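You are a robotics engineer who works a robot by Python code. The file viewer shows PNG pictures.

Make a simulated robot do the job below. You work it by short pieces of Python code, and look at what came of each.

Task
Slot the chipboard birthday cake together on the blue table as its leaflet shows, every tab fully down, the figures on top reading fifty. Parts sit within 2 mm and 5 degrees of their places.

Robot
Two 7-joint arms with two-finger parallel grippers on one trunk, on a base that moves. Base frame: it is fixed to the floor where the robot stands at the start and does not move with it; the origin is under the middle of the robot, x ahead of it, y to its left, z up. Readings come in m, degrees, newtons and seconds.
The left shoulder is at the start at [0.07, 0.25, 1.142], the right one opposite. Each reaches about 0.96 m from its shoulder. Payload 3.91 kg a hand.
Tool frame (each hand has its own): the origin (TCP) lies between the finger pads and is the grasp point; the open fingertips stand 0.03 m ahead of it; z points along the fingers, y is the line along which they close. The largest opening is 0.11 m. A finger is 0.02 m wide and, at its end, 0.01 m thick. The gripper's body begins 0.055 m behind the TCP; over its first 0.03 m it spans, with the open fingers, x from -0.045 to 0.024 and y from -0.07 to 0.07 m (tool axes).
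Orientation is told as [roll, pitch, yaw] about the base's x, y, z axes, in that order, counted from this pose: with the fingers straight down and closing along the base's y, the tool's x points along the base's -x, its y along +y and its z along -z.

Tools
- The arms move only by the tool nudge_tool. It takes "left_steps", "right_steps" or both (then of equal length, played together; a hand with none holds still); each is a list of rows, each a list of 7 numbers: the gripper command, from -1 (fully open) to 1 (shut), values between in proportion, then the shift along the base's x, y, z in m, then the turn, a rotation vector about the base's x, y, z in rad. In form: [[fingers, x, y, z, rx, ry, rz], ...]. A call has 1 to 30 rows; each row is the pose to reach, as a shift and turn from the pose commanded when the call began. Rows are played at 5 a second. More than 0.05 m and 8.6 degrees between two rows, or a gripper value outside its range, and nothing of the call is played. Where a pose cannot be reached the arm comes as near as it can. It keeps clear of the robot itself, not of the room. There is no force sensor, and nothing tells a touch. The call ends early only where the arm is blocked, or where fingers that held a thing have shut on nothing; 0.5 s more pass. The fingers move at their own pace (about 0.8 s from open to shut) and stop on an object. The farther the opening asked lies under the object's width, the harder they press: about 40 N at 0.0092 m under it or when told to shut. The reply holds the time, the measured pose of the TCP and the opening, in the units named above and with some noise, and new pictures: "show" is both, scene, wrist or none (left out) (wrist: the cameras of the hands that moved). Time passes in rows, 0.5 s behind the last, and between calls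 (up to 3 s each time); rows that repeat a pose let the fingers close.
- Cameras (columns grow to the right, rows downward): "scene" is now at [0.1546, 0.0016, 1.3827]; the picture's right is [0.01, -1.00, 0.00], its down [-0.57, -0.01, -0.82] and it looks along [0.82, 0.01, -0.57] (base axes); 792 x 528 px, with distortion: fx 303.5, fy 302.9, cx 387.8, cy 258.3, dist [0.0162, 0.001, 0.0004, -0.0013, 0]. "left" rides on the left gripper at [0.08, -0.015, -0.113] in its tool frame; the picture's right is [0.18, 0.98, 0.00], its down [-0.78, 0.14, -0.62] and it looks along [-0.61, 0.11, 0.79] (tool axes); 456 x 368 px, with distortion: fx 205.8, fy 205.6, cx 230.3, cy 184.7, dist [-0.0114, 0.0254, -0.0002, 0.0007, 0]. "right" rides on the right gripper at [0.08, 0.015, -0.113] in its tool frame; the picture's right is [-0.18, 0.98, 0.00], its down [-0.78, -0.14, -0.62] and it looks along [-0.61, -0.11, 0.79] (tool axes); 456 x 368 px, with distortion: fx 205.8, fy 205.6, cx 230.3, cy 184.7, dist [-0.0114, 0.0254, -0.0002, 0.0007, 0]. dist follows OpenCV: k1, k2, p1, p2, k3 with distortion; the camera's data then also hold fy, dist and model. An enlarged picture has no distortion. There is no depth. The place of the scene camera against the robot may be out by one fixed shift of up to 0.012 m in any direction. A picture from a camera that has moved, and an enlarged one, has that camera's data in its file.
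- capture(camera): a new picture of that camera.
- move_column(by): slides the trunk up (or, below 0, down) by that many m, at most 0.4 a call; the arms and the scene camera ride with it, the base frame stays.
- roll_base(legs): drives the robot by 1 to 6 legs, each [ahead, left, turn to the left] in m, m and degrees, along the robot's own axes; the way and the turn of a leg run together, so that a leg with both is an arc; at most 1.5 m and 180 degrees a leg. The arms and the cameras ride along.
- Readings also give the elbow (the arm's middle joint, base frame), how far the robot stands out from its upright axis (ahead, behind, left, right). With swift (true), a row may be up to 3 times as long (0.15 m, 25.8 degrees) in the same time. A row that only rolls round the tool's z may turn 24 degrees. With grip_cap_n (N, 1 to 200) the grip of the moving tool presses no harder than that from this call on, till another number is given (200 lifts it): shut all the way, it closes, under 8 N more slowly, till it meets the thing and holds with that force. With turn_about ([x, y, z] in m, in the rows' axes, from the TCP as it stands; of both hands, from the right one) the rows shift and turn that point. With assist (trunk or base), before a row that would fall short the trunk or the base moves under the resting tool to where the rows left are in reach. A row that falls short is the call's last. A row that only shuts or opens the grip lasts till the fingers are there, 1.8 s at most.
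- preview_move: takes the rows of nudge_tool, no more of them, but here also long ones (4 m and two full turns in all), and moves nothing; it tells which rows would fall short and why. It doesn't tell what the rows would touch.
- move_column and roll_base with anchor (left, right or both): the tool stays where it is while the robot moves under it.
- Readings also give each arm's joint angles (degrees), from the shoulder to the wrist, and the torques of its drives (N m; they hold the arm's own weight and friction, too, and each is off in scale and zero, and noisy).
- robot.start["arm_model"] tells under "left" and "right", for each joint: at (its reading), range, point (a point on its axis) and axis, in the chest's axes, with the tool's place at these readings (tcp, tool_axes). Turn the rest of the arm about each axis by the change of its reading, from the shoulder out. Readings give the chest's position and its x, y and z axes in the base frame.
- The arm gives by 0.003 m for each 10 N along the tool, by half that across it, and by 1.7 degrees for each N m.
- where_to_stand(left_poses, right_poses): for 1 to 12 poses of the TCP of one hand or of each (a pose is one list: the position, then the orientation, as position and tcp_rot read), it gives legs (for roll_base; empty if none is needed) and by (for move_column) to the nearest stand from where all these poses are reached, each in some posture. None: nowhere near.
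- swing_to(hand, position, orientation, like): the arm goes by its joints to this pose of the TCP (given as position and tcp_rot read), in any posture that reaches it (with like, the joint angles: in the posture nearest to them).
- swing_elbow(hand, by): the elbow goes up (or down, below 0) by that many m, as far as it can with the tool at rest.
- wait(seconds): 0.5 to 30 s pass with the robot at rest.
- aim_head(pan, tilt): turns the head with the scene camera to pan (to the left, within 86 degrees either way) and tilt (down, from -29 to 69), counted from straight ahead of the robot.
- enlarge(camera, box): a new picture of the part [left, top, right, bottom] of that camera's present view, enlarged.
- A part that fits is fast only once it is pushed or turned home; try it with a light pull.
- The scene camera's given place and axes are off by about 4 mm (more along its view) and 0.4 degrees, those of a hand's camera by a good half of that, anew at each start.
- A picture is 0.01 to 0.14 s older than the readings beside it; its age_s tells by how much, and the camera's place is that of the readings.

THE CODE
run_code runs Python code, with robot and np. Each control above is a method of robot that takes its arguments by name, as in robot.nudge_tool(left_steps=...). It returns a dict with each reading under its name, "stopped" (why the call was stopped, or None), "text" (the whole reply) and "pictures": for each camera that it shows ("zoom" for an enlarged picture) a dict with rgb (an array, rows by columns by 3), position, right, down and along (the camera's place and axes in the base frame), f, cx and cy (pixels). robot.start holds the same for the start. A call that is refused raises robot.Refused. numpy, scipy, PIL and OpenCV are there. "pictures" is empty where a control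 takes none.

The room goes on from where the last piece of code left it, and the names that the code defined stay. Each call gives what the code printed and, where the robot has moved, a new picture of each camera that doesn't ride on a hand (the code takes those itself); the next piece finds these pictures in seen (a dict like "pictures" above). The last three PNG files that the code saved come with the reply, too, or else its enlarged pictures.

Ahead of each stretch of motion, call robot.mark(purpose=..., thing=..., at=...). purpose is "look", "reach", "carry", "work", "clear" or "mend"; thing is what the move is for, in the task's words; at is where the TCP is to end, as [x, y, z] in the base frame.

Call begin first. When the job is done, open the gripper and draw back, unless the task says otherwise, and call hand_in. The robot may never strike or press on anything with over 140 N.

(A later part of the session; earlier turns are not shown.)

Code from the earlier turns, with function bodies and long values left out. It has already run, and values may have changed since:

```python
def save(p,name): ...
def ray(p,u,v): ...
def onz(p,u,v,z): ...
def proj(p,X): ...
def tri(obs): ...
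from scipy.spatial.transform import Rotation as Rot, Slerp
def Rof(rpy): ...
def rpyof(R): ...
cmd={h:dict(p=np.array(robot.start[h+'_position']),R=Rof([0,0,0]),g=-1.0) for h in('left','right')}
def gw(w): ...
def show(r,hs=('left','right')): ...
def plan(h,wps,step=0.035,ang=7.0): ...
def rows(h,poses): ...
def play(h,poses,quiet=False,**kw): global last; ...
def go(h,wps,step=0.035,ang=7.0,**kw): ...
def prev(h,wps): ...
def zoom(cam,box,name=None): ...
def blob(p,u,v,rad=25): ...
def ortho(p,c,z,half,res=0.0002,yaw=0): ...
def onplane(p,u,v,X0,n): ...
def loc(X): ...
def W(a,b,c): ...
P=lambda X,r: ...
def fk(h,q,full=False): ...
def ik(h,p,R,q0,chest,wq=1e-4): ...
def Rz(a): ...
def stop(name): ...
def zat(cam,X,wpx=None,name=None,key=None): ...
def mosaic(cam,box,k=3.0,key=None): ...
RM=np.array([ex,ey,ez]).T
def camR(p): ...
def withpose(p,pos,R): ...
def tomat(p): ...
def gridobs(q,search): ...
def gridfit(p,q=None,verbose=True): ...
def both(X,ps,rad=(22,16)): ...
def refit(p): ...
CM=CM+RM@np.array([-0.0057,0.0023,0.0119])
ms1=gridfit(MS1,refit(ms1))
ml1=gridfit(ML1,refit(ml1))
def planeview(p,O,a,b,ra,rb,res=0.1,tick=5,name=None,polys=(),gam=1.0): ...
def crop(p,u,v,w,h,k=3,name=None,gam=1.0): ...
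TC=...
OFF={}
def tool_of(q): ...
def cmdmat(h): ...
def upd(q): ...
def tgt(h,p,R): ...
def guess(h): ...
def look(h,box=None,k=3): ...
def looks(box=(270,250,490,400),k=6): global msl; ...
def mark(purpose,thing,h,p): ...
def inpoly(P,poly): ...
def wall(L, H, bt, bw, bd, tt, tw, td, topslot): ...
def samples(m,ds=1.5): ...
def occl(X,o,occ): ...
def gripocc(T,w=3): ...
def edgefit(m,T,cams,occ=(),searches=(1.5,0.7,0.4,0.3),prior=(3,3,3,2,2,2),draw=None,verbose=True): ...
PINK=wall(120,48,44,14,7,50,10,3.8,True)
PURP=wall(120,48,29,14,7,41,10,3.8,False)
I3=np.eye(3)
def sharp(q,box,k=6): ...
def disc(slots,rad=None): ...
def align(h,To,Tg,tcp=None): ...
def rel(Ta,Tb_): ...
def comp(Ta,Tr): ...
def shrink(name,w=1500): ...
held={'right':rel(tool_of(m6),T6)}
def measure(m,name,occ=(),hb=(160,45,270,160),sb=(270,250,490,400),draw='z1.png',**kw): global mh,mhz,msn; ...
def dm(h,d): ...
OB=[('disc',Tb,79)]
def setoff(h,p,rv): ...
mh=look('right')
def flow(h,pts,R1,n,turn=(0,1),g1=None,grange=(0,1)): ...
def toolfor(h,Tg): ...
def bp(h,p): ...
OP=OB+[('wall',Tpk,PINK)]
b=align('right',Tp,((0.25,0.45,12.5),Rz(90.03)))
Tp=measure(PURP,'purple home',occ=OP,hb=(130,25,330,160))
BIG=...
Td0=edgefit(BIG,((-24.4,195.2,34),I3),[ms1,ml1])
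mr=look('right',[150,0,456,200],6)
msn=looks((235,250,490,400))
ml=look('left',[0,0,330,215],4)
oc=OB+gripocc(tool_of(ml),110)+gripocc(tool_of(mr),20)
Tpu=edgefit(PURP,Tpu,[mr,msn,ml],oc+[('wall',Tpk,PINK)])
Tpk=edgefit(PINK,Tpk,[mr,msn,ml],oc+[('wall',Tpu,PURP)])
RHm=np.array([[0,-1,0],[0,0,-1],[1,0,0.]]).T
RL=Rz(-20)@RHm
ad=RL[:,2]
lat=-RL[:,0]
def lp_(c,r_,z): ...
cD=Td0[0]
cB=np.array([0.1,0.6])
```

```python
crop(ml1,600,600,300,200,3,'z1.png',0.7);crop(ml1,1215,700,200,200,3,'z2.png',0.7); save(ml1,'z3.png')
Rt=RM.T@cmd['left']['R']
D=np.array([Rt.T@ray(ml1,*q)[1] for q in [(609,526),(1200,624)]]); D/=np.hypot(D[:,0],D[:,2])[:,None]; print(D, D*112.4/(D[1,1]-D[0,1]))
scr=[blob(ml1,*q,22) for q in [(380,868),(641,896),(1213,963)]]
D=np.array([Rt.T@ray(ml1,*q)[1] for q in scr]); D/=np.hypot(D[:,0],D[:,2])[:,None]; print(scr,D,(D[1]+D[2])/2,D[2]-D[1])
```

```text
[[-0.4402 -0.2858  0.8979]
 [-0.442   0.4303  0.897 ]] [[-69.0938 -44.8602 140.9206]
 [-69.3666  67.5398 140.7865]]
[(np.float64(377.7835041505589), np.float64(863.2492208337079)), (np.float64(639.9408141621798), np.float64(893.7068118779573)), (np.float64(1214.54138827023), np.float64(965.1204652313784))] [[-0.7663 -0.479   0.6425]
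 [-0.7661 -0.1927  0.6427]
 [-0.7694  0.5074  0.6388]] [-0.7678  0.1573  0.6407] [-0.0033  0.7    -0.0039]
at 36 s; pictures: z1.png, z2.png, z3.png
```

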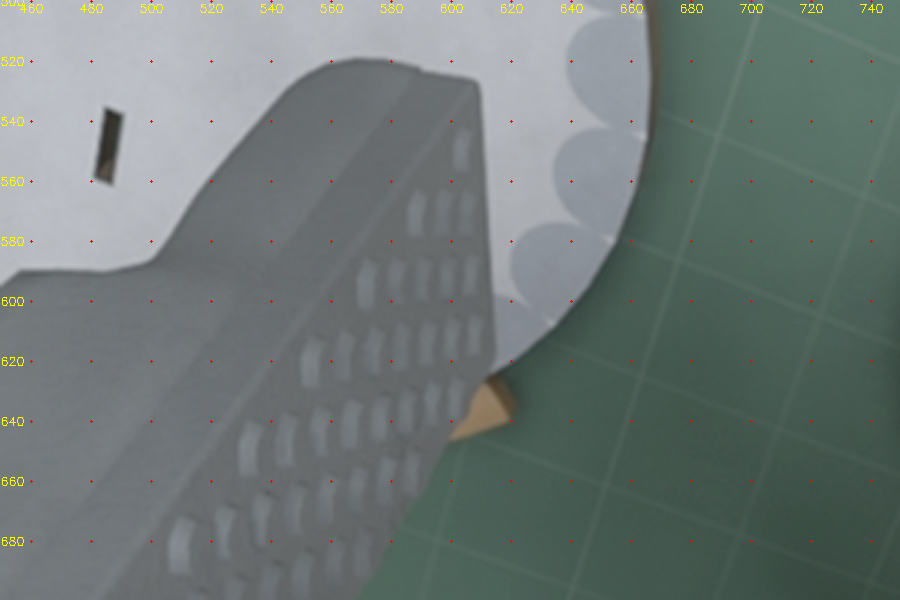

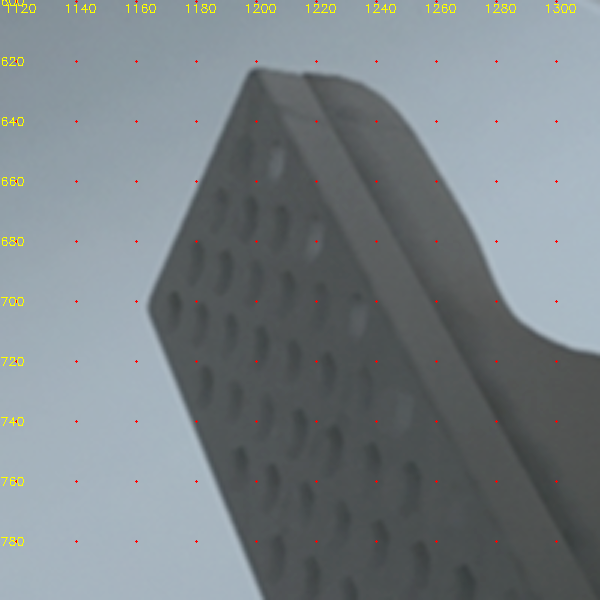

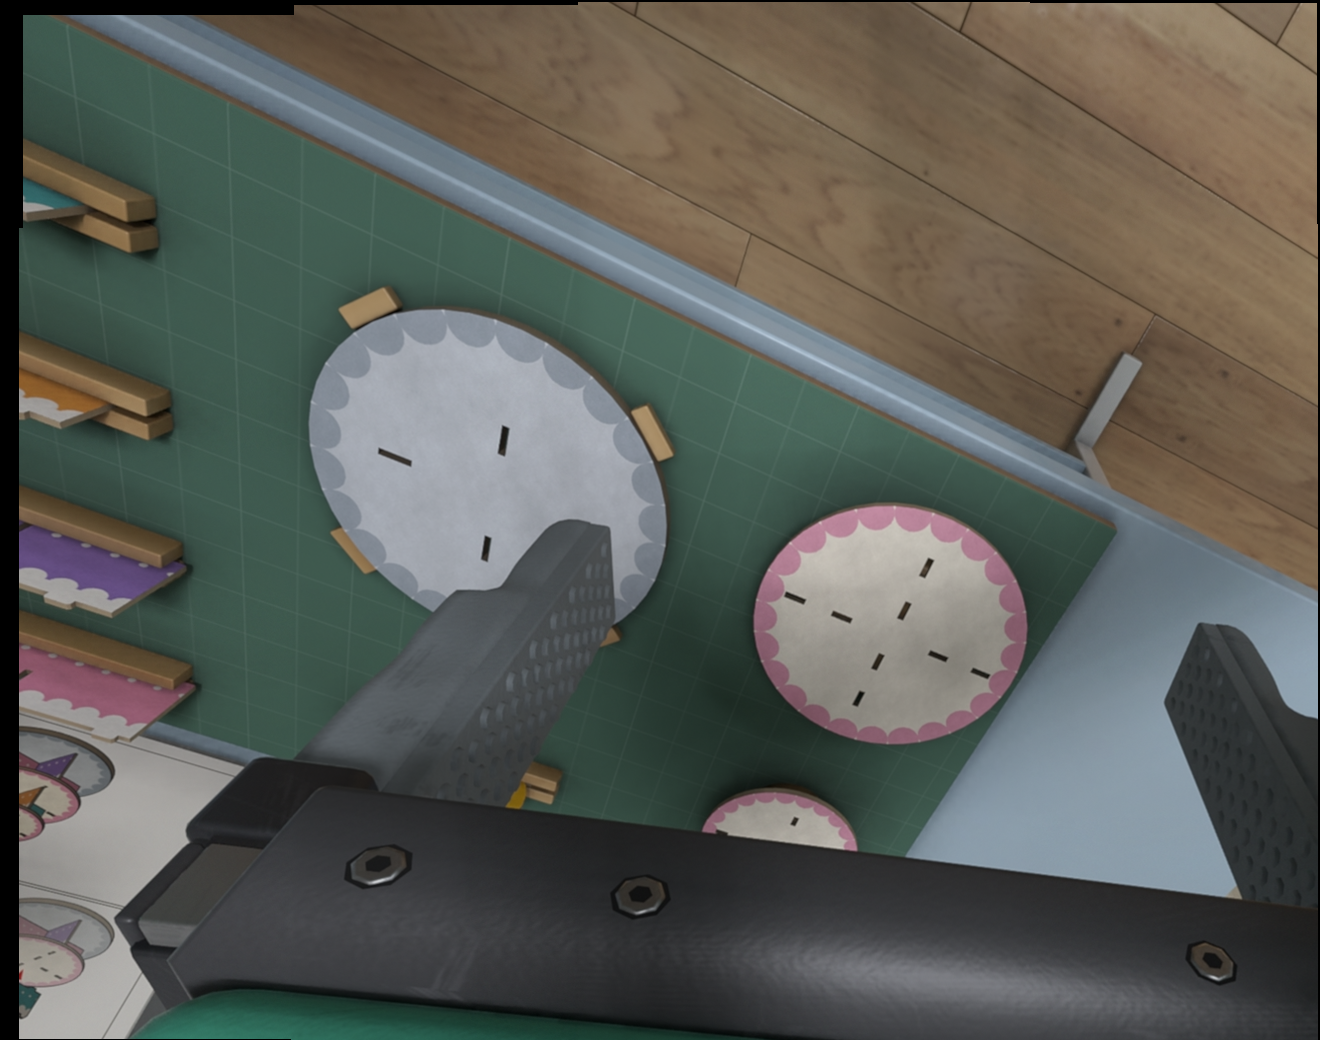

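```python
TC['left']['p']=np.array([79,-11.3,-112.]); upd(ml)
mark('reach','large disc','left',lp_(cD,76,32))
pe,Re=tgt('left',lp_(cD,110,34),RL)
ps=flow('left',[bp('left',lp_(cD,132,130)-lat*25),bp('left',lp_(cD,128,55)),pe],Re,20,turn=(0,0.85),g1=gw(0.018),grange=(0,0.6))
print(np.degrees(np.linalg.norm(Rot.from_matrix(Re@cmd['left']['R'].T).as_rotvec())))
pv=robot.preview_move(left_steps=rows('left',ps)); print(pv['text'])
# clearance of the hand's hull from the table's slab
hull=np.array([[x,y,z] for x in(-45,30) for y in(-66,66) for z in(-55,-125)]+[[x,y,z] for x in(65,112) for y in(-35,8) for z in(-100,-145)]+[[x,y,z] for x in(-60,60) for y in(-60,60) for z in(-130,-250)]+[[0,y,30] for y in(-20,20)])
cl=[]
for p,R,g in ps:
    X=(RM.T@(p-CM)*1000)+hull@(RM.T@R).T; cl.append(np.hypot(np.maximum(-120-X[:,0],0),np.maximum(X[:,2],0)).min())
print(np.round(cl))
if 'every row' in pv['text'] and min(cl)>12:
    r=play('left',ps); print(r['text'][-700:])
    stop('pre disc'); ML=mosaic('left',[0,0,456,215],4); save(ML,'z1.png'); shrink('z1.png'); msn=looks((170,250,440,440)); save(msn,'z2.png'); shrink('z2.png',1200)
```

```text
left tcp in mat [-145.75  151.67  274.9 ] [-0.02  0.01 15.19] off cmd [1.49 0.29 0.7 ] [-0.02  0.   -0.01] off reading [ 0.03 -0.42  1.9 ]
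102.21593510940568
every row is in reach
[240. 231. 221. 209. 197. 183. 169. 154. 138. 123. 108.  93.  78.  63.  50.  40.  32.  24.  18.  13.]
t 40.5 stopped None chest [0.0027, 0.001, 1.1408]
  left [0.5958, 0.324, 0.8465] [-89.8, 0.1, 54.4] w 0.018 | cmd [0.5957 0.3245 0.8467] [-90.   -0.   54.8] 
     q [-2.5, 41.9, -7.1, 104.4, -58.6, 21.0, -169.7] tq [8.22, 13.19, 5.97, 6.53, 0.38, -0.19, 0.1] elb [0.0786, 0.5144, 0.8442]
 13.19, 5.97, 6.53, 0.38, -0.19, 0.1]
left_elbow: [0.0786, 0.5144, 0.8442]
right_position: [0.6047, -0.0509, 0.9856]
right_tcp_rot: [-0.3, 0.3, -14.9]
right_gripper_width: 0.0201
right_joint angles: [89.9, 22.6, -84.5, 90.9, -89.8, 95.7, -96.8]
right_joint torques: [26.32, -0.87, 10.04, -0.7, -0.27, 0.27, -0.08]
right_elbow: [0.4466, -0.3852, 1.1423]
left joints allow a turn about the tool's z of: [10.0, -360.0]
trunk travel left (down, up): [-0.577, 0.363]
robot x, y, heading: [-0.0032, -0.0009, -0.2]
stands out: [0.656, 0.29, 0.598, 0.456]
chest position: [0.0027, 0.001, 1.1408]
chest axes: [[1.0, 0.0001, -0.0035], [-0.0001, 1.0, -0.0009], [0.0035, 0.0009, 1.0]]
head pan, tilt: [0.6, 34.5]
scene n 678 med res 0.047 pos [-475.98 -190.03  580.  ] dpos [-6.1   1.27 11.  ] drot [-0.    0.03  0.05]
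at 40 s; pictures: scene, z1.png, z2.png
```

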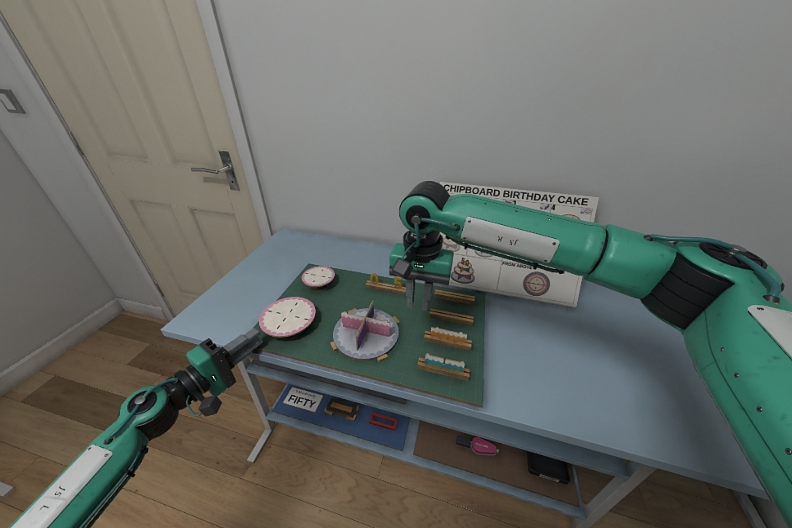

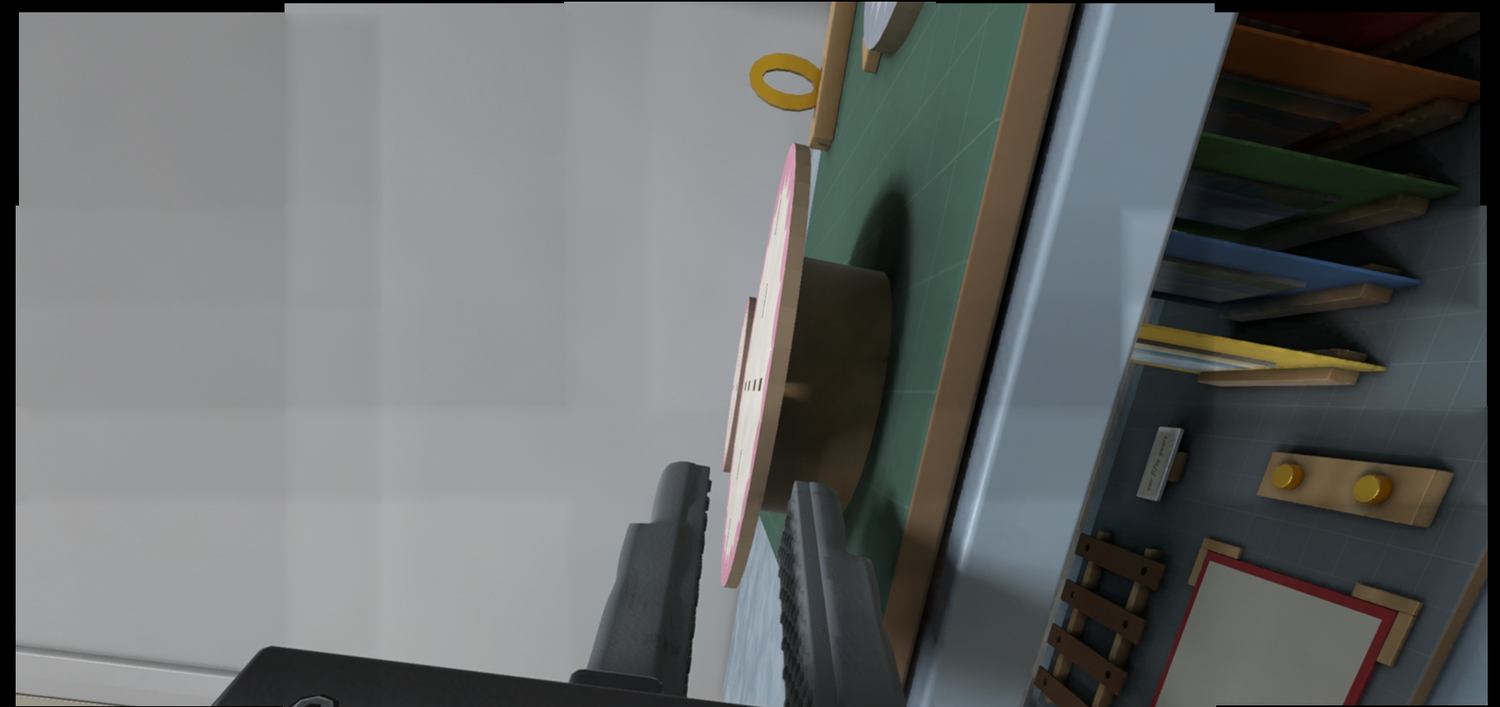

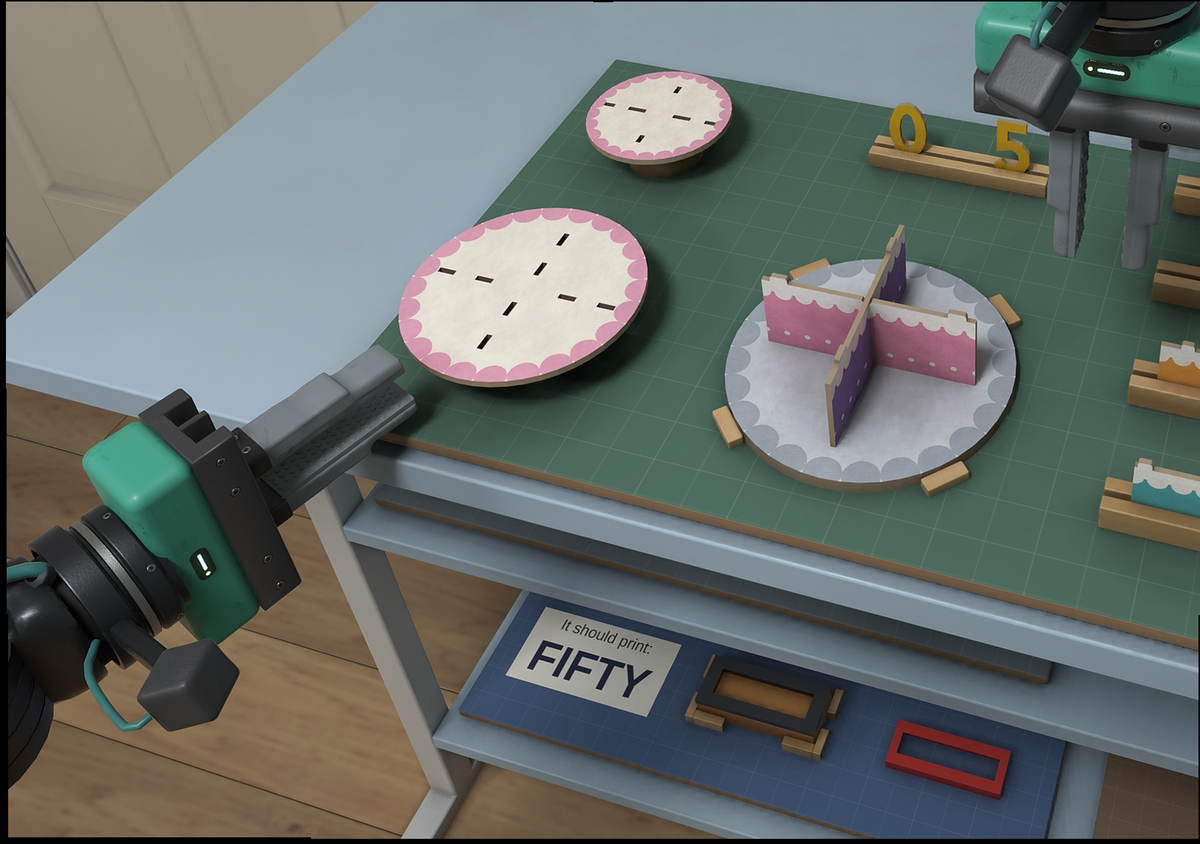

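```python
def withrim(m,rad,th=4,slots=True):
    out=[]
    for a in np.arange(0,2*np.pi,0.04):
        c,s_=np.cos(a),np.sin(a)
        out.append([rad*c,rad*s_,0,-s_,c,0,c,s_,0,0,0,1]); out.append([rad*c,rad*s_,-th,-s_,c,0,c,s_,0,0,0,-1])
    return dict(S=np.vstack([m['S'],out]) if slots else np.array(out),t=th)
for rad,th in ((66.8,4),(67,4),(67.2,4),(67,3.7)): edgefit(withrim(BIG,rad,th),Td0,[msn,ml1])
BIGR=withrim(BIG,67); RIM=withrim(BIG,67,slots=False)
Td0=edgefit(BIGR,Td0,[msn,ml1])
def inv(T): return -T[1].T@T[0],T[1].T
def leftbydisc(ML,Td,w):
    g=guess('left'); q=withpose(ML,g['position'],camR(g))
    T=edgefit(RIM,Td,[q],gripocc(tool_of(q),w),searches=(2,1.2,0.7,0.3,0.2),prior=(5,5,5,1,1,.01),draw='z1.png')
    C=comp(comp(Td,inv(T)),(q['position'],camR(q))); q=withpose(q,*C); upd(q); return q
q=leftbydisc(ML,Td0,18)
try: q2=gridfit(ML,q); print(tool_of(q2)[0],rpyof(tool_of(q2)[1]))
except Exception as e: print(e)
print('want',lp_(cD,110,34))
prev('left',[(*tgt('left',p,RL),None) for p in [lp_(cD,76,32),lp_(cD,76,85),lp_(cB,76,85),lp_(cB,76,58),lp_(cB,115,58),lp_(cB,125,120)]]);
```

```text
fit [-24.48 195.12  34.16] [ 0.14 -0.15  0.  ] [(397, 0.18), (304, 0.42)]
fit [-24.37 195.2   34.03] [ 0.05  0.02 -0.  ] [(397, 0.14), (304, 0.36)]
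fit [-24.26 195.28  33.89] [-0.05  0.19 -0.02] [(399, 0.15), (304, 0.31)]
fit [-24.39 195.19  34.02] [ 0.06 -0.03 -0.01] [(393, 0.17), (304, 0.37)]
fit [-24.37 195.2   34.03] [ 0.05  0.02 -0.  ] [(397, 0.14), (304, 0.36)]
fit [-24.2  196.48  33.65] [-0.02 -0.31 -0.  ] [(166, 0.15)]
left tcp in mat [-126.79  234.4    35.01] [-89.67   0.06  70.  ] off cmd [ 1.33 -1.    1.71] [ 0.04  0.34 -0.01] off reading [ 1.09 -0.57  1.91]
left n 63 med res 0.062 pos [-258.96  198.54   46.76] dpos [ 3.75 -0.63 -0.54] drot [ 0.2  -0.05 -0.24]
[-126.7079  234.3395   34.9015] [-89.7313   0.0218  69.9356]
want [-126.6247  235.6918   34.    ]
every row is in reach
at 40 s; pictures: scene, z1.png
```

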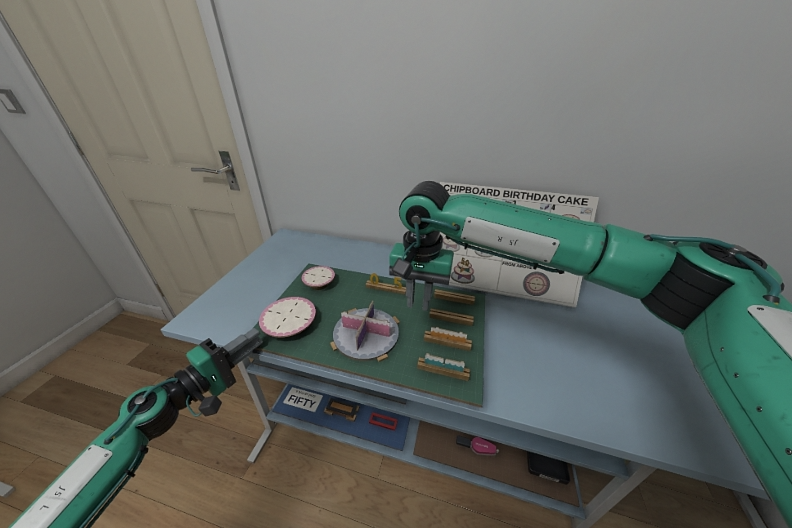

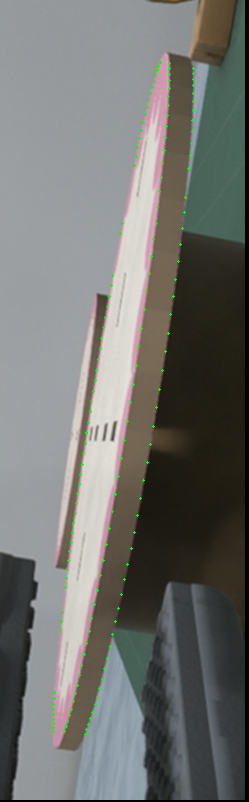

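```python
r=go('left',[(*tgt('left',lp_(cD,100,32.5),RL),None,1),(*tgt('left',lp_(cD,78,32.5),RL),gw(0.014),2),(*tgt('left',lp_(cD,74.5,32.5),RL),None,1)])
stop('at disc'); ML=mosaic('left',[170,0,340,200],6); q=leftbydisc(ML,Td0,14); print('want',lp_(cD,74.5,32.5))
dz=32.4-tool_of(q)[0][2]
if abs(dz)<1.5:
    r=go('left',[(dm('left',(0,0,dz if abs(dz)>0.5 else 0)),None,1.0,1),(None,None,1.0,3)])
    stop('grip disc'); ML=mosaic('left',[170,0,340,200],6); q=gridfit(ML,q); upd(q); msn=looks((190,250,440,420)); save(msn,'z2.png'); shrink('z2.png',1200)
    Td=edgefit(BIGR,Td0,[q,msn],gripocc(tool_of(q),4),draw='z1.png'); held['left']=rel(tool_of(q),Td); print(held['left'])
```

```text
t 42.5 stopped None chest [0.0049, 0.001, 1.1422]
  left [0.6242, 0.3042, 0.8464] [-90.1, -0.1, 55.0] w 0.015 | cmd [0.6252 0.3052 0.8442] [-90.3  -0.1  54.8] 
     q [2.6, 36.8, -8.3, 101.2, -68.3, 22.5, -163.6] tq [10.46, 11.16, 5.62, 6.99, 0.34, -0.28, 0.13] elb [0.1031, 0.488, 0.8193]
fit [-31.43 202.52  34.78] [ 1.09 -0.41 -0.01] [(84, 0.46)]
left tcp in mat [-86.22 216.18  31.83] [-89.96   1.13  70.  ] off cmd [ 8.37 -8.36  1.04] [-1.01  0.77 -0.01] off reading [ 9.07 -7.13 -1.17]
want [-93.2656 223.5501  32.5   ]
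t 43.7 stopped None chest [0.0049, 0.001, 1.1422]
  left [0.6256, 0.3051, 0.8464] [-90.1, 0.0, 55.0] w 0.003 | cmd [0.6252 0.3052 0.8448] [-90.3  -0.1  54.8] 
     q [2.6, 37.0, -8.5, 101.3, -68.5, 22.3, -163.2] tq [10.45, 10.97, 5.7, 6.39, 0.43, -0.28, 0.09] elb [0.102, 0.4893, 0.8211]
left n 142 med res 0.061 pos [-224.93  186.33   45.34] dpos [ 3.71 -1.48 -1.66] drot [ 0.11 -0.08 -0.14]
left tcp in mat [-92.94 223.27  34.13] [-90.02  -0.04  70.44] off cmd [ 1.66 -1.27  2.78] [0.07 0.3  0.43] off reading [ 1.24 -1.28  1.13]
scene n 680 med res 0.043 pos [-475.77 -190.01  580.4 ] dpos [-6.11  1.33 10.6 ] drot [-0.01  0.03  0.05]
fit [-25.83 196.67  34.2 ] [0.93 0.11 0.53] [(46, 0.46), (163, 0.5)]
(array([ 2.6017, -0.0477, 72.145 ]), array([[-0.3435, -0.939 ,  0.0138],
       [ 0.0024, -0.0155, -0.9999],
       [ 0.9391, -0.3435,  0.0076]]))
at 44 s; pictures: scene, z2.png, z1.png
```

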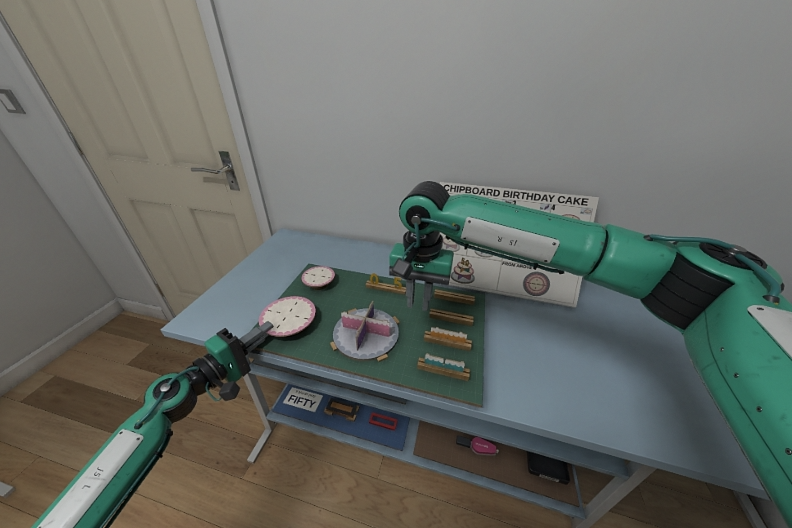

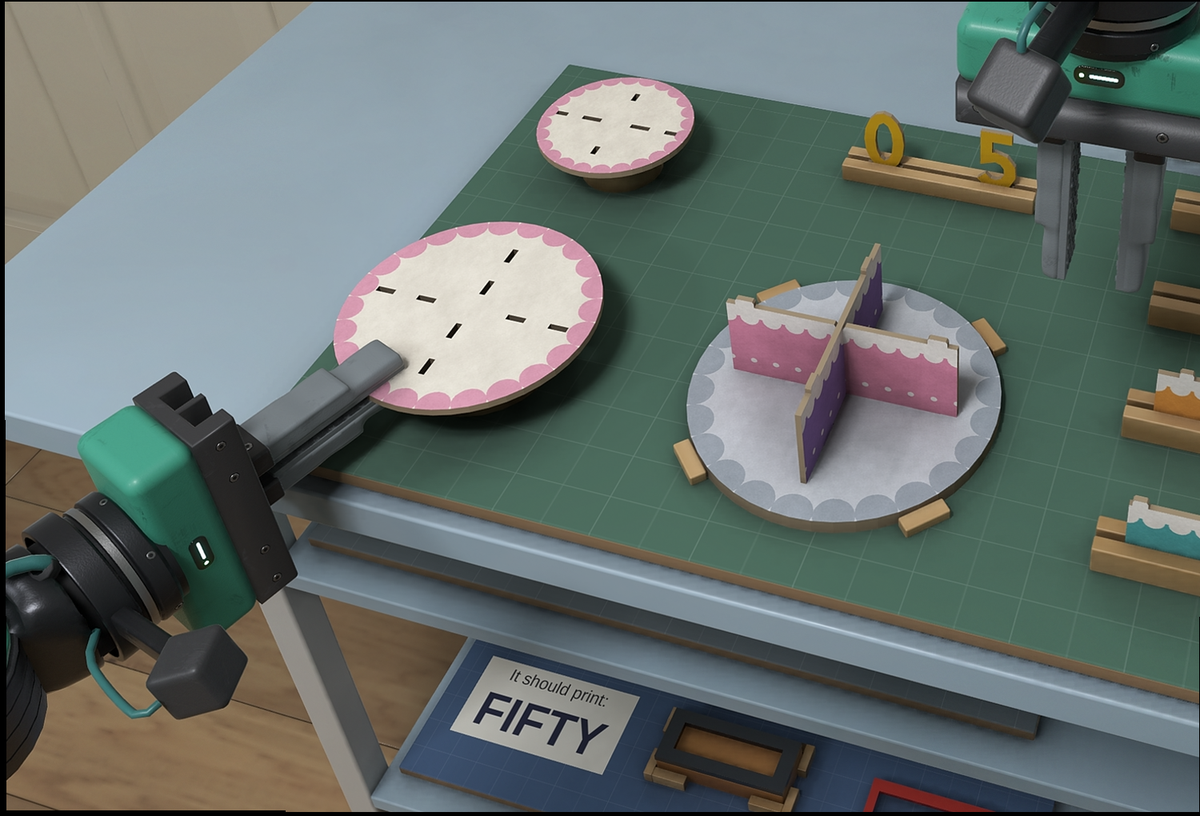

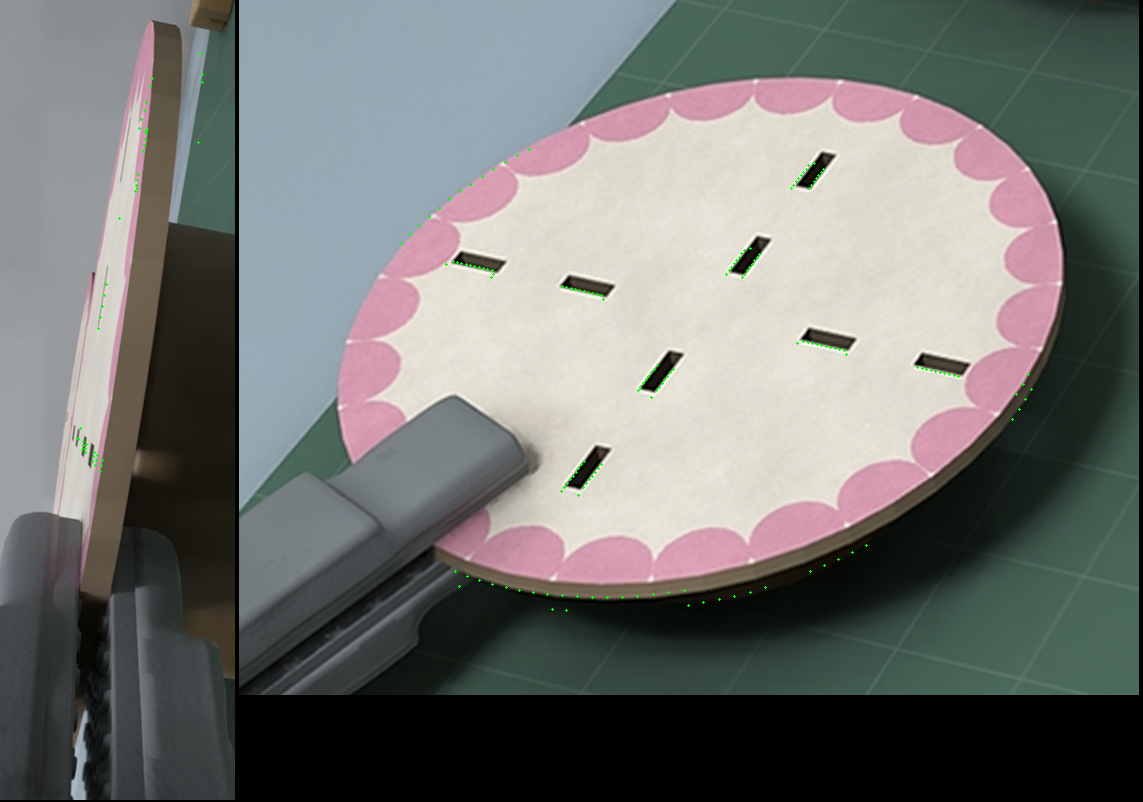

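```python
for z0,t0 in ((36.2,0),(37,-1),(37.8,-1.8)):
    R_=Rot.from_rotvec(np.radians(t0)*lat).as_matrix()
    Td=edgefit(BIGR,((-24.4,195.2,z0),R_),[q,msn],gripocc(tool_of(q),4),searches=(1,0.7,0.5,0.4,0.3,0.2),draw='z1.png')
held['left']=rel(tool_of(q),Td); print(held['left'])
```

```text
fit [-24.17 195.13  36.25] [-0.08 -0.01  0.02] [(170, 0.28), (390, 0.13)]
fit [-24.17 195.13  36.26] [-0.08 -0.02  0.02] [(168, 0.27), (390, 0.13)]
fit [-24.3  195.02  36.43] [-0.08 -0.16 -0.01] [(125, 0.2), (390, 0.17)]
(array([ 3.6395, -2.2725, 74.1403]), array([[-0.3347, -0.9423, -0.0012],
       [-0.0023,  0.0021, -1.    ],
       [ 0.9423, -0.3347, -0.0028]]))
at 44 s; pictures: z1.png
```

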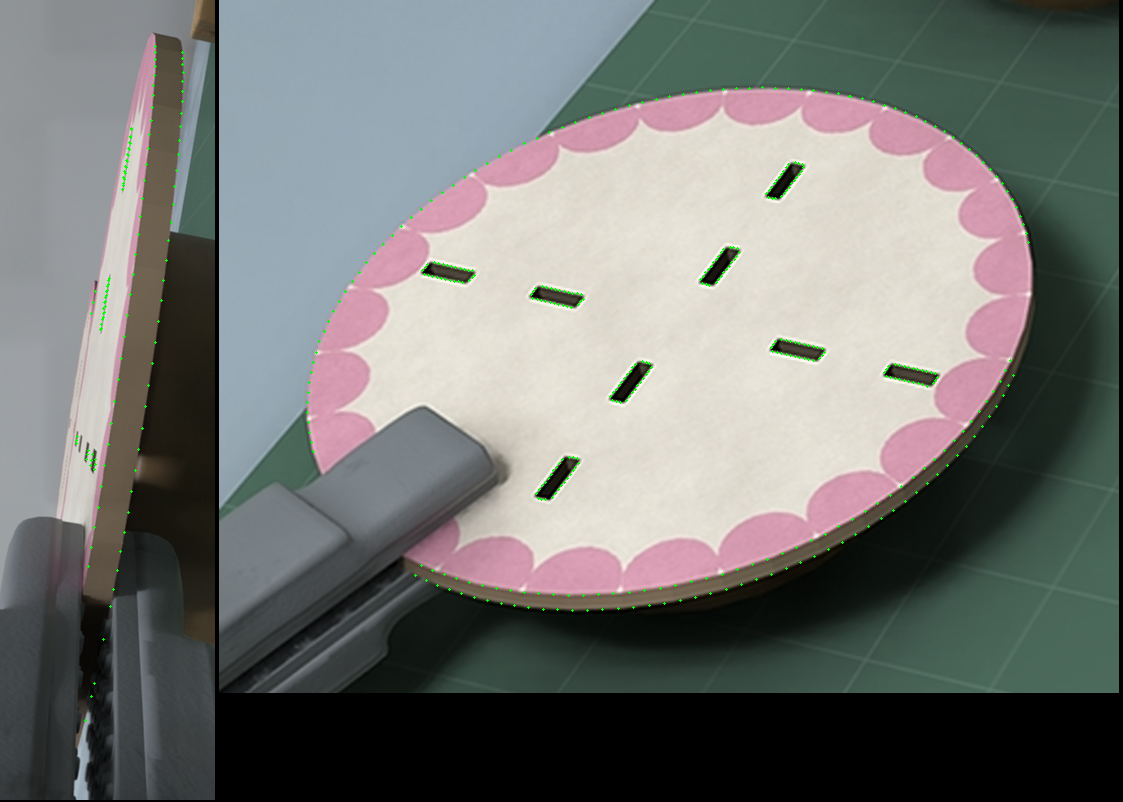

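```python
Td=(np.array([-24.17,195.13,36.25]),Rot.from_euler('xyz',[-.08,-.01,.02],degrees=True).as_matrix()); held['left']=rel(tool_of(q),Td)
cW=np.array([0.2,0.48,0]); RW=Rz(0.34)
def dtg(c,R=RW): return tgt('left',*toolfor('left',(c,R)))
mark('carry','large disc','left',toolfor('left',(cW+[0,0,60],RW))[0])
OFF['left']['p']=np.array([1.5,-0.8,1.8])
pe,Re=dtg(cW+[0,0.5,70])
ps=flow('left',[dtg((-24,188,62))[0],dtg((-18,145,85))[0],dtg((-2,20,85))[0],pe],Re,12)
pv=robot.preview_move(left_steps=rows('left',ps)); print(pv['text'])
def measureD(name,guessT=None):
    global q,mr,msn
    stop(name); ML=mosaic('left',[150,0,400,200],6); q=gridfit(ML,guess('left')); upd(q)
    mr=look('right',[200,0,456,180],6); msn=looks((260,260,490,410))
    T=edgefit(BIGR,comp(tool_of(q),held['left']) if guessT is None else guessT,[q,mr,msn],gripocc(tool_of(q),4),searches=(1.2,0.8,0.5,0.4,0.3,0.2),draw='z1.png'); shrink('z1.png')
    print('in hand',rel(tool_of(q),T)[0].round(2)); return T
def wallsnow(T):
    global Tpu,Tpk
    oc=OB+gripocc(tool_of(q),4)+[('disc',T,68)]
    Tpu=edgefit(PURP,Tpu,[q,mr,msn],oc+[('wall',Tpk,PINK)],searches=(1,.5,.3),prior=(3,3,.05,.05,.05,1)); Tpk=edgefit(PINK,Tpk,[q,mr,msn],oc+[('wall',Tpu,PURP)],searches=(1,.5,.3),prior=(3,3,.05,.05,.05,1))
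if 'every row' in pv['text']:
    r=play('left',ps); Td=measureD('disc hover'); wallsnow(Td); save(q,'z2.png'); shrink('z2.png',1000)
```

```text
every row is in reach
t 46.6 stopped None chest [0.0042, 0.001, 1.141]
  left [0.5948, 0.1099, 0.8804] [-90.3, 0.1, 54.8] w 0.003 | cmd [0.5976 0.1106 0.8795] [-90.3  -0.2  55.1] 
     q [45.5, 49.5, -78.5, 114.6, -51.3, -31.1, -161.8] tq [15.44, 5.31, 7.76, 4.18, -0.41, -0.26, 0.08] elb [0.2697, 0.5386, 0.9493]
left n 89 med res 0.057 pos [-202.73   -8.62   79.91] dpos [ 3.03 -1.2  -1.99] drot [ 0.15 -0.05 -0.22]
left tcp in mat [-70.57  27.72  68.65] [-90.13   0.16  70.2 ] off cmd [-0.35 -1.82  2.52] [-0.24  0.25 -0.13] off reading [ 2.14 -0.38  1.65]
right n 283 med res 0.048 pos [ -98.14 -111.37  286.14] dpos [ 2.69 -1.89  0.54] drot [0.06 0.14 0.13]
right tcp in mat [ -20.21 -125.79  172.54] [-0.32  0.5   0.45] off cmd [-0.26 -1.77  2.17] [-0.35  0.27  0.42] off reading [ 0.62 -1.05  0.14]
scene n 787 med res 0.063 pos [-475.29 -189.73  578.77] dpos [-6.28  1.75 10.17] drot [-0.03  0.    0.03]
fit [-1.12 -1.18 70.89] [-0.23 -0.05 -0.16] [(175, 0.32), (379, 0.31), (375, 0.16)]
in hand [ 3.67 -2.05 75.14]
fit [0.09 0.64 7.94] [ 0.09  0.05 90.24] [(95, 0.27), (16, 0.15), (75, 0.24)]
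fit [0.09 0.48 7.96] [0.06 0.12 0.43] [(51, 0.12), (26, 0.09), (8, 0.18)]
at 47 s; pictures: scene, z1.png, z2.png
```

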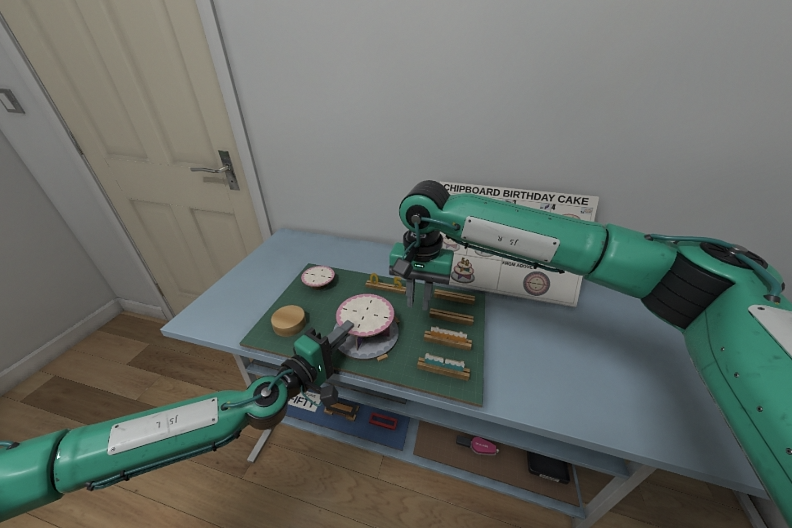

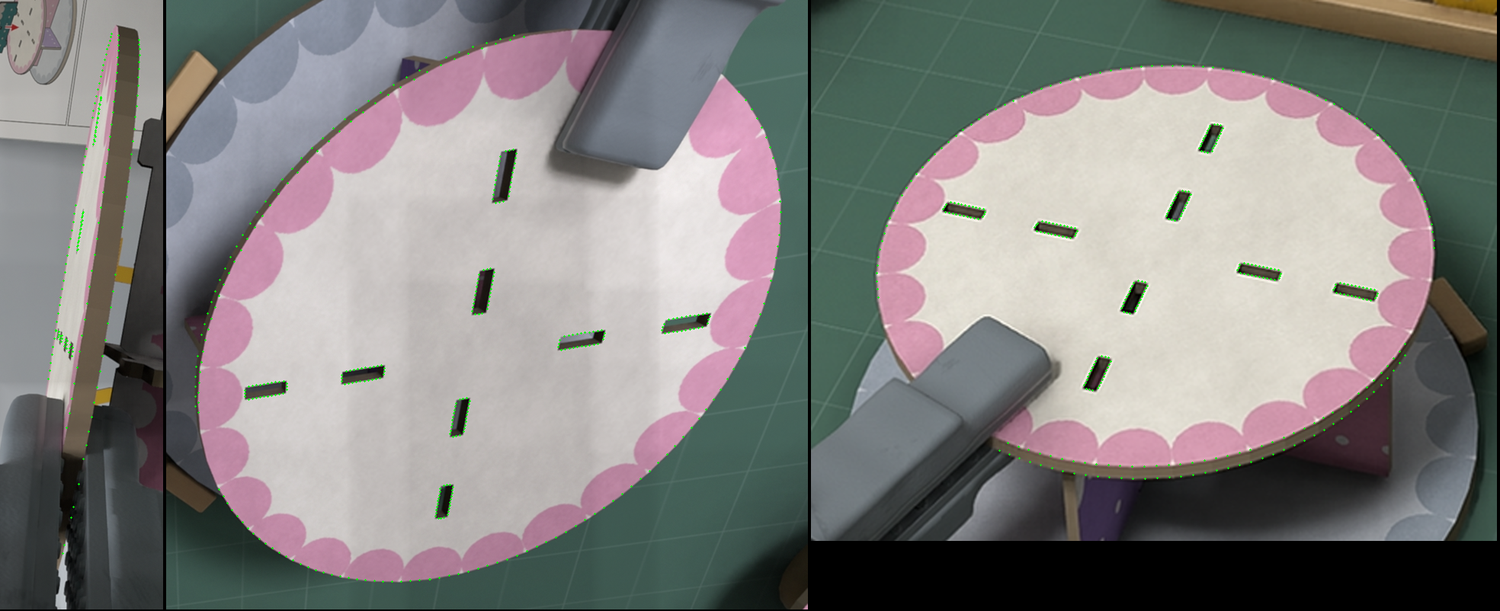

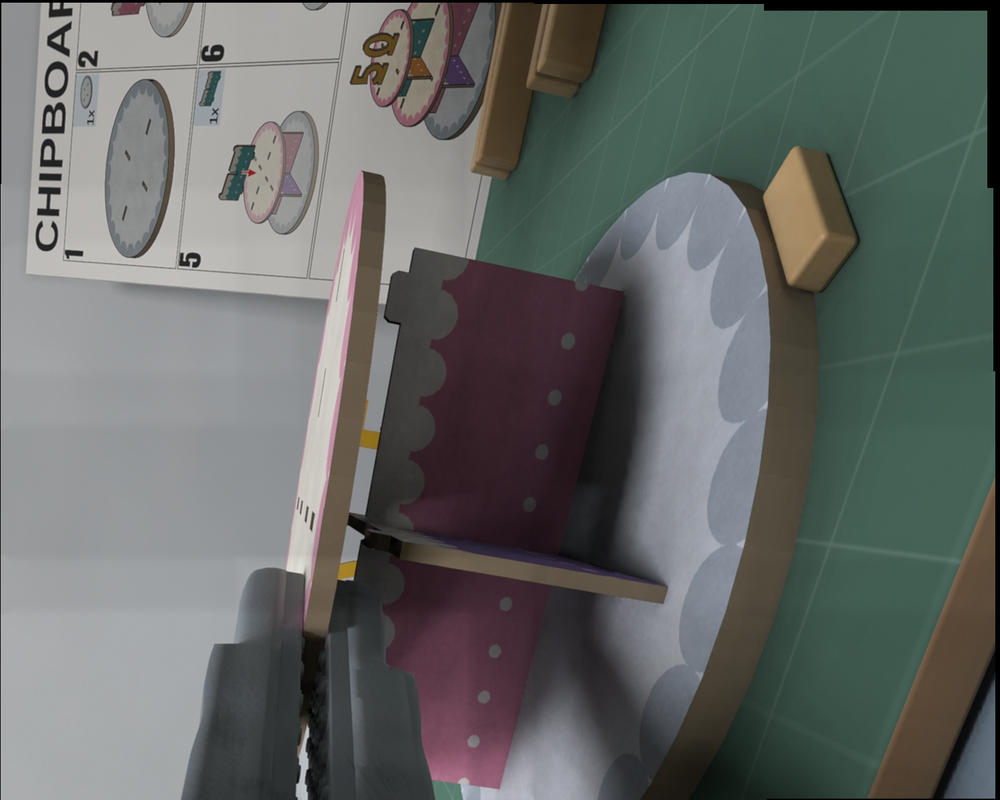

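```python
def Ry(a): return Rot.from_euler('y',a,degrees=True).as_matrix()
def Rx(a): return Rot.from_euler('x',a,degrees=True).as_matrix()
held['left']=rel(tool_of(q),Td)
cW=np.array([0.17,0.52,0])
r=go('left',[(*align('left',Td,(cW+[0,0,66.3],RW@Ry(2))),None,3)])
Td=measureD('disc tilt')
def tabs(T,pts=((41,0),(-41,0),(0,50),(0,-50)),ztop=59.8,c=None,R=None):
    c=cW if c is None else c; R=RW if R is None else R
    for x,y in pts: print('  slot',(x,y),'minus tab',(T[0]+T[1]@[x,y,-4]-(c+R@[x,y,0]+[0,0,ztop])).round(2))
tabs(Td)
```

```text
t 47.5 stopped None chest [0.0046, 0.0007, 1.1408]
  left [0.5978, 0.1112, 0.8774] [-88.2, 0.5, 55.9] w 0.003 | cmd [0.5988 0.1114 0.8776] [-88.3   0.3  55.6] 
     q [49.7, 49.9, -83.4, 115.0, -47.3, -33.7, -162.6] tq [14.88, 5.55, 8.21, 4.73, -0.57, -0.39, 0.13] elb [0.2795, 0.5431, 0.9672]
left n 84 med res 0.049 pos [-200.36   -9.3    82.03] dpos [ 1.87 -0.35 -1.67] drot [ 0.1  -0.14 -0.26]
left tcp in mat [-69.3   29.25  66.28] [-88.07   0.5   71.13] off cmd [-0.08 -1.39  2.13] [-0.1   0.26  0.31] off reading [ 0.87 -0.89  2.28]
right n 295 med res 0.051 pos [ -98.05 -111.33  286.07] dpos [ 2.63 -1.68  0.57] drot [0.05 0.13 0.13]
right tcp in mat [ -20.13 -125.78  172.47] [-0.33  0.5   0.44] off cmd [-0.18 -1.76  2.1 ] [-0.36  0.28  0.41] off reading [ 0.58 -0.97  0.17]
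scene n 795 med res 0.063 pos [-475.26 -189.65  579.73] dpos [-6.38  1.9  10.13] drot [-0.04  0.    0.03]
fit [ 0.58  1.47 65.88] [0.19 1.98 0.78] [(177, 0.49), (384, 0.33), (375, 0.15)]
in hand [ 3.69 -2.09 75.07]
  slot (41, 0) minus tab [0.24 1.28 0.66]
  slot (-41, 0) minus tab [0.3  0.65 3.5 ]
  slot (0, 50) minus tab [-0.11  0.96  2.24]
  slot (0, -50) minus tab [0.65 0.97 1.92]
at 47 s; pictures: scene, z1.png
```

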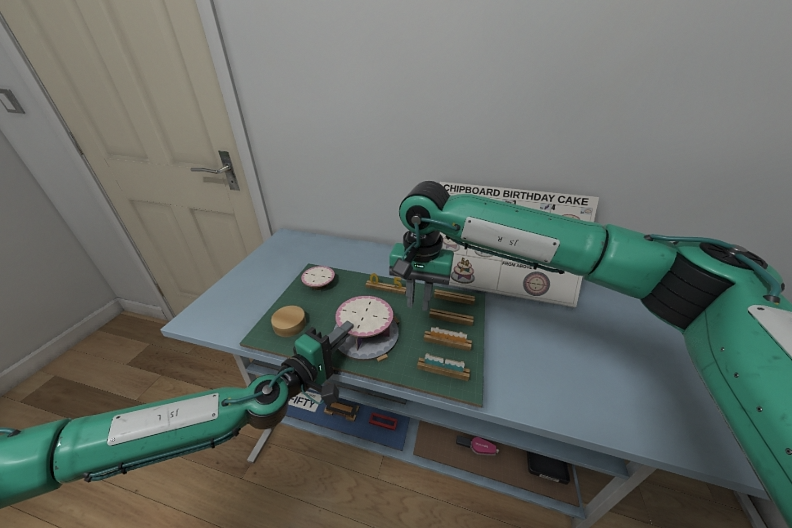

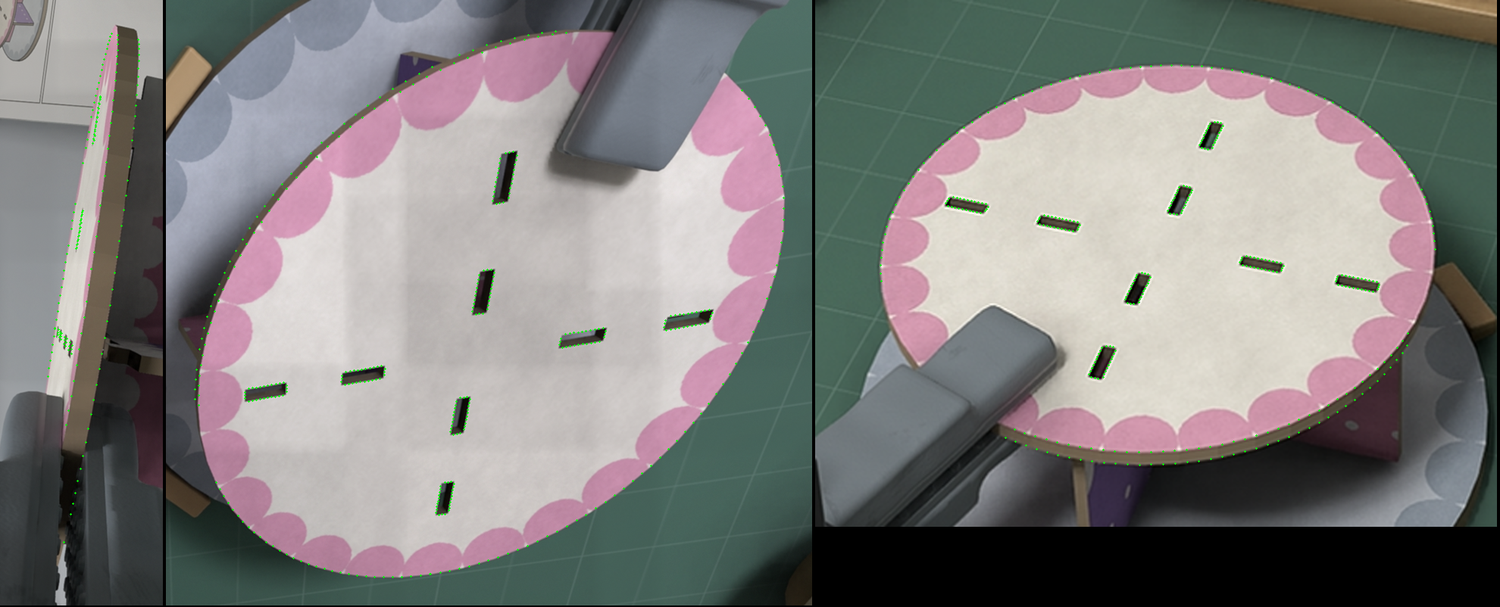

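```python
mark('work','large disc','left',toolfor('left',(cW+[0,0,60],RW))[0])
a=align('left',Td,(cW+[0.2,0.5,64.2],RW@Ry(2))); b=align('left',Td,(cW+[0.14,-0.6,63.7],RW@Ry(2)))
r=go('left',[(*a,None,2),(*b,None,2)])
Td=measureD('disc catch'); wallsnow(Td); tabs(Td)
```

```text
t 48.3 stopped None chest [0.0043, 0.0009, 1.1408]
  left [0.5991, 0.1115, 0.8764] [-88.5, 0.6, 55.4] w 0.003 | cmd [0.5985 0.1105 0.8753] [-88.3   0.5  55.2] 
     q [49.2, 49.8, -82.8, 114.5, -48.8, -33.0, -161.4] tq [14.76, 5.71, 6.87, 4.09, -0.22, -0.11, 0.11] elb [0.2788, 0.5437, 0.9669]
left n 81 med res 0.056 pos [-200.16   -8.6    79.52] dpos [ 2.18 -1.58 -1.98] drot [ 0.09 -0.21 -0.23]
left tcp in mat [-68.74  29.06  64.54] [-88.5    0.55  70.76] off cmd [ 0.53 -0.56  2.63] [-0.11 -0.15  0.37] off reading [ 0.24 -1.72  1.54]
right n 297 med res 0.047 pos [ -98.42 -111.34  286.19] dpos [ 2.41 -1.86  0.59] drot [0.06 0.13 0.13]
right tcp in mat [ -20.47 -125.77  172.61] [-0.33  0.49  0.45] off cmd [-0.52 -1.75  2.24] [-0.35  0.27  0.42] off reading [ 0.45 -1.01  0.21]
scene n 799 med res 0.063 pos [-475.79 -189.64  579.84] dpos [-6.47  1.82 10.24] drot [-0.03 -0.01  0.03]
fit [ 1.05  0.83 64.84] [-0.1   1.4   0.38] [(175, 0.39), (383, 0.33), (374, 0.16)]
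in hand [ 3.65 -2.24 75.16]
fit [0.13 1.4  7.94] [ 0.11 -0.01 91.35] [(49, 1.07), (25, 0.3), (69, 0.34)]
fit [0.15 0.03 7.98] [0.04 0.11 0.31] [(56, 0.13), (35, 0.07), (7, 0.25)]
  slot (41, 0) minus tab [0.77 0.34 0.04]
  slot (-41, 0) minus tab [0.79 0.28 2.05]
  slot (0, 50) minus tab [0.74 0.31 0.96]
  slot (0, -50) minus tab [0.82 0.31 1.13]
at 48 s; pictures: scene, z1.png
```

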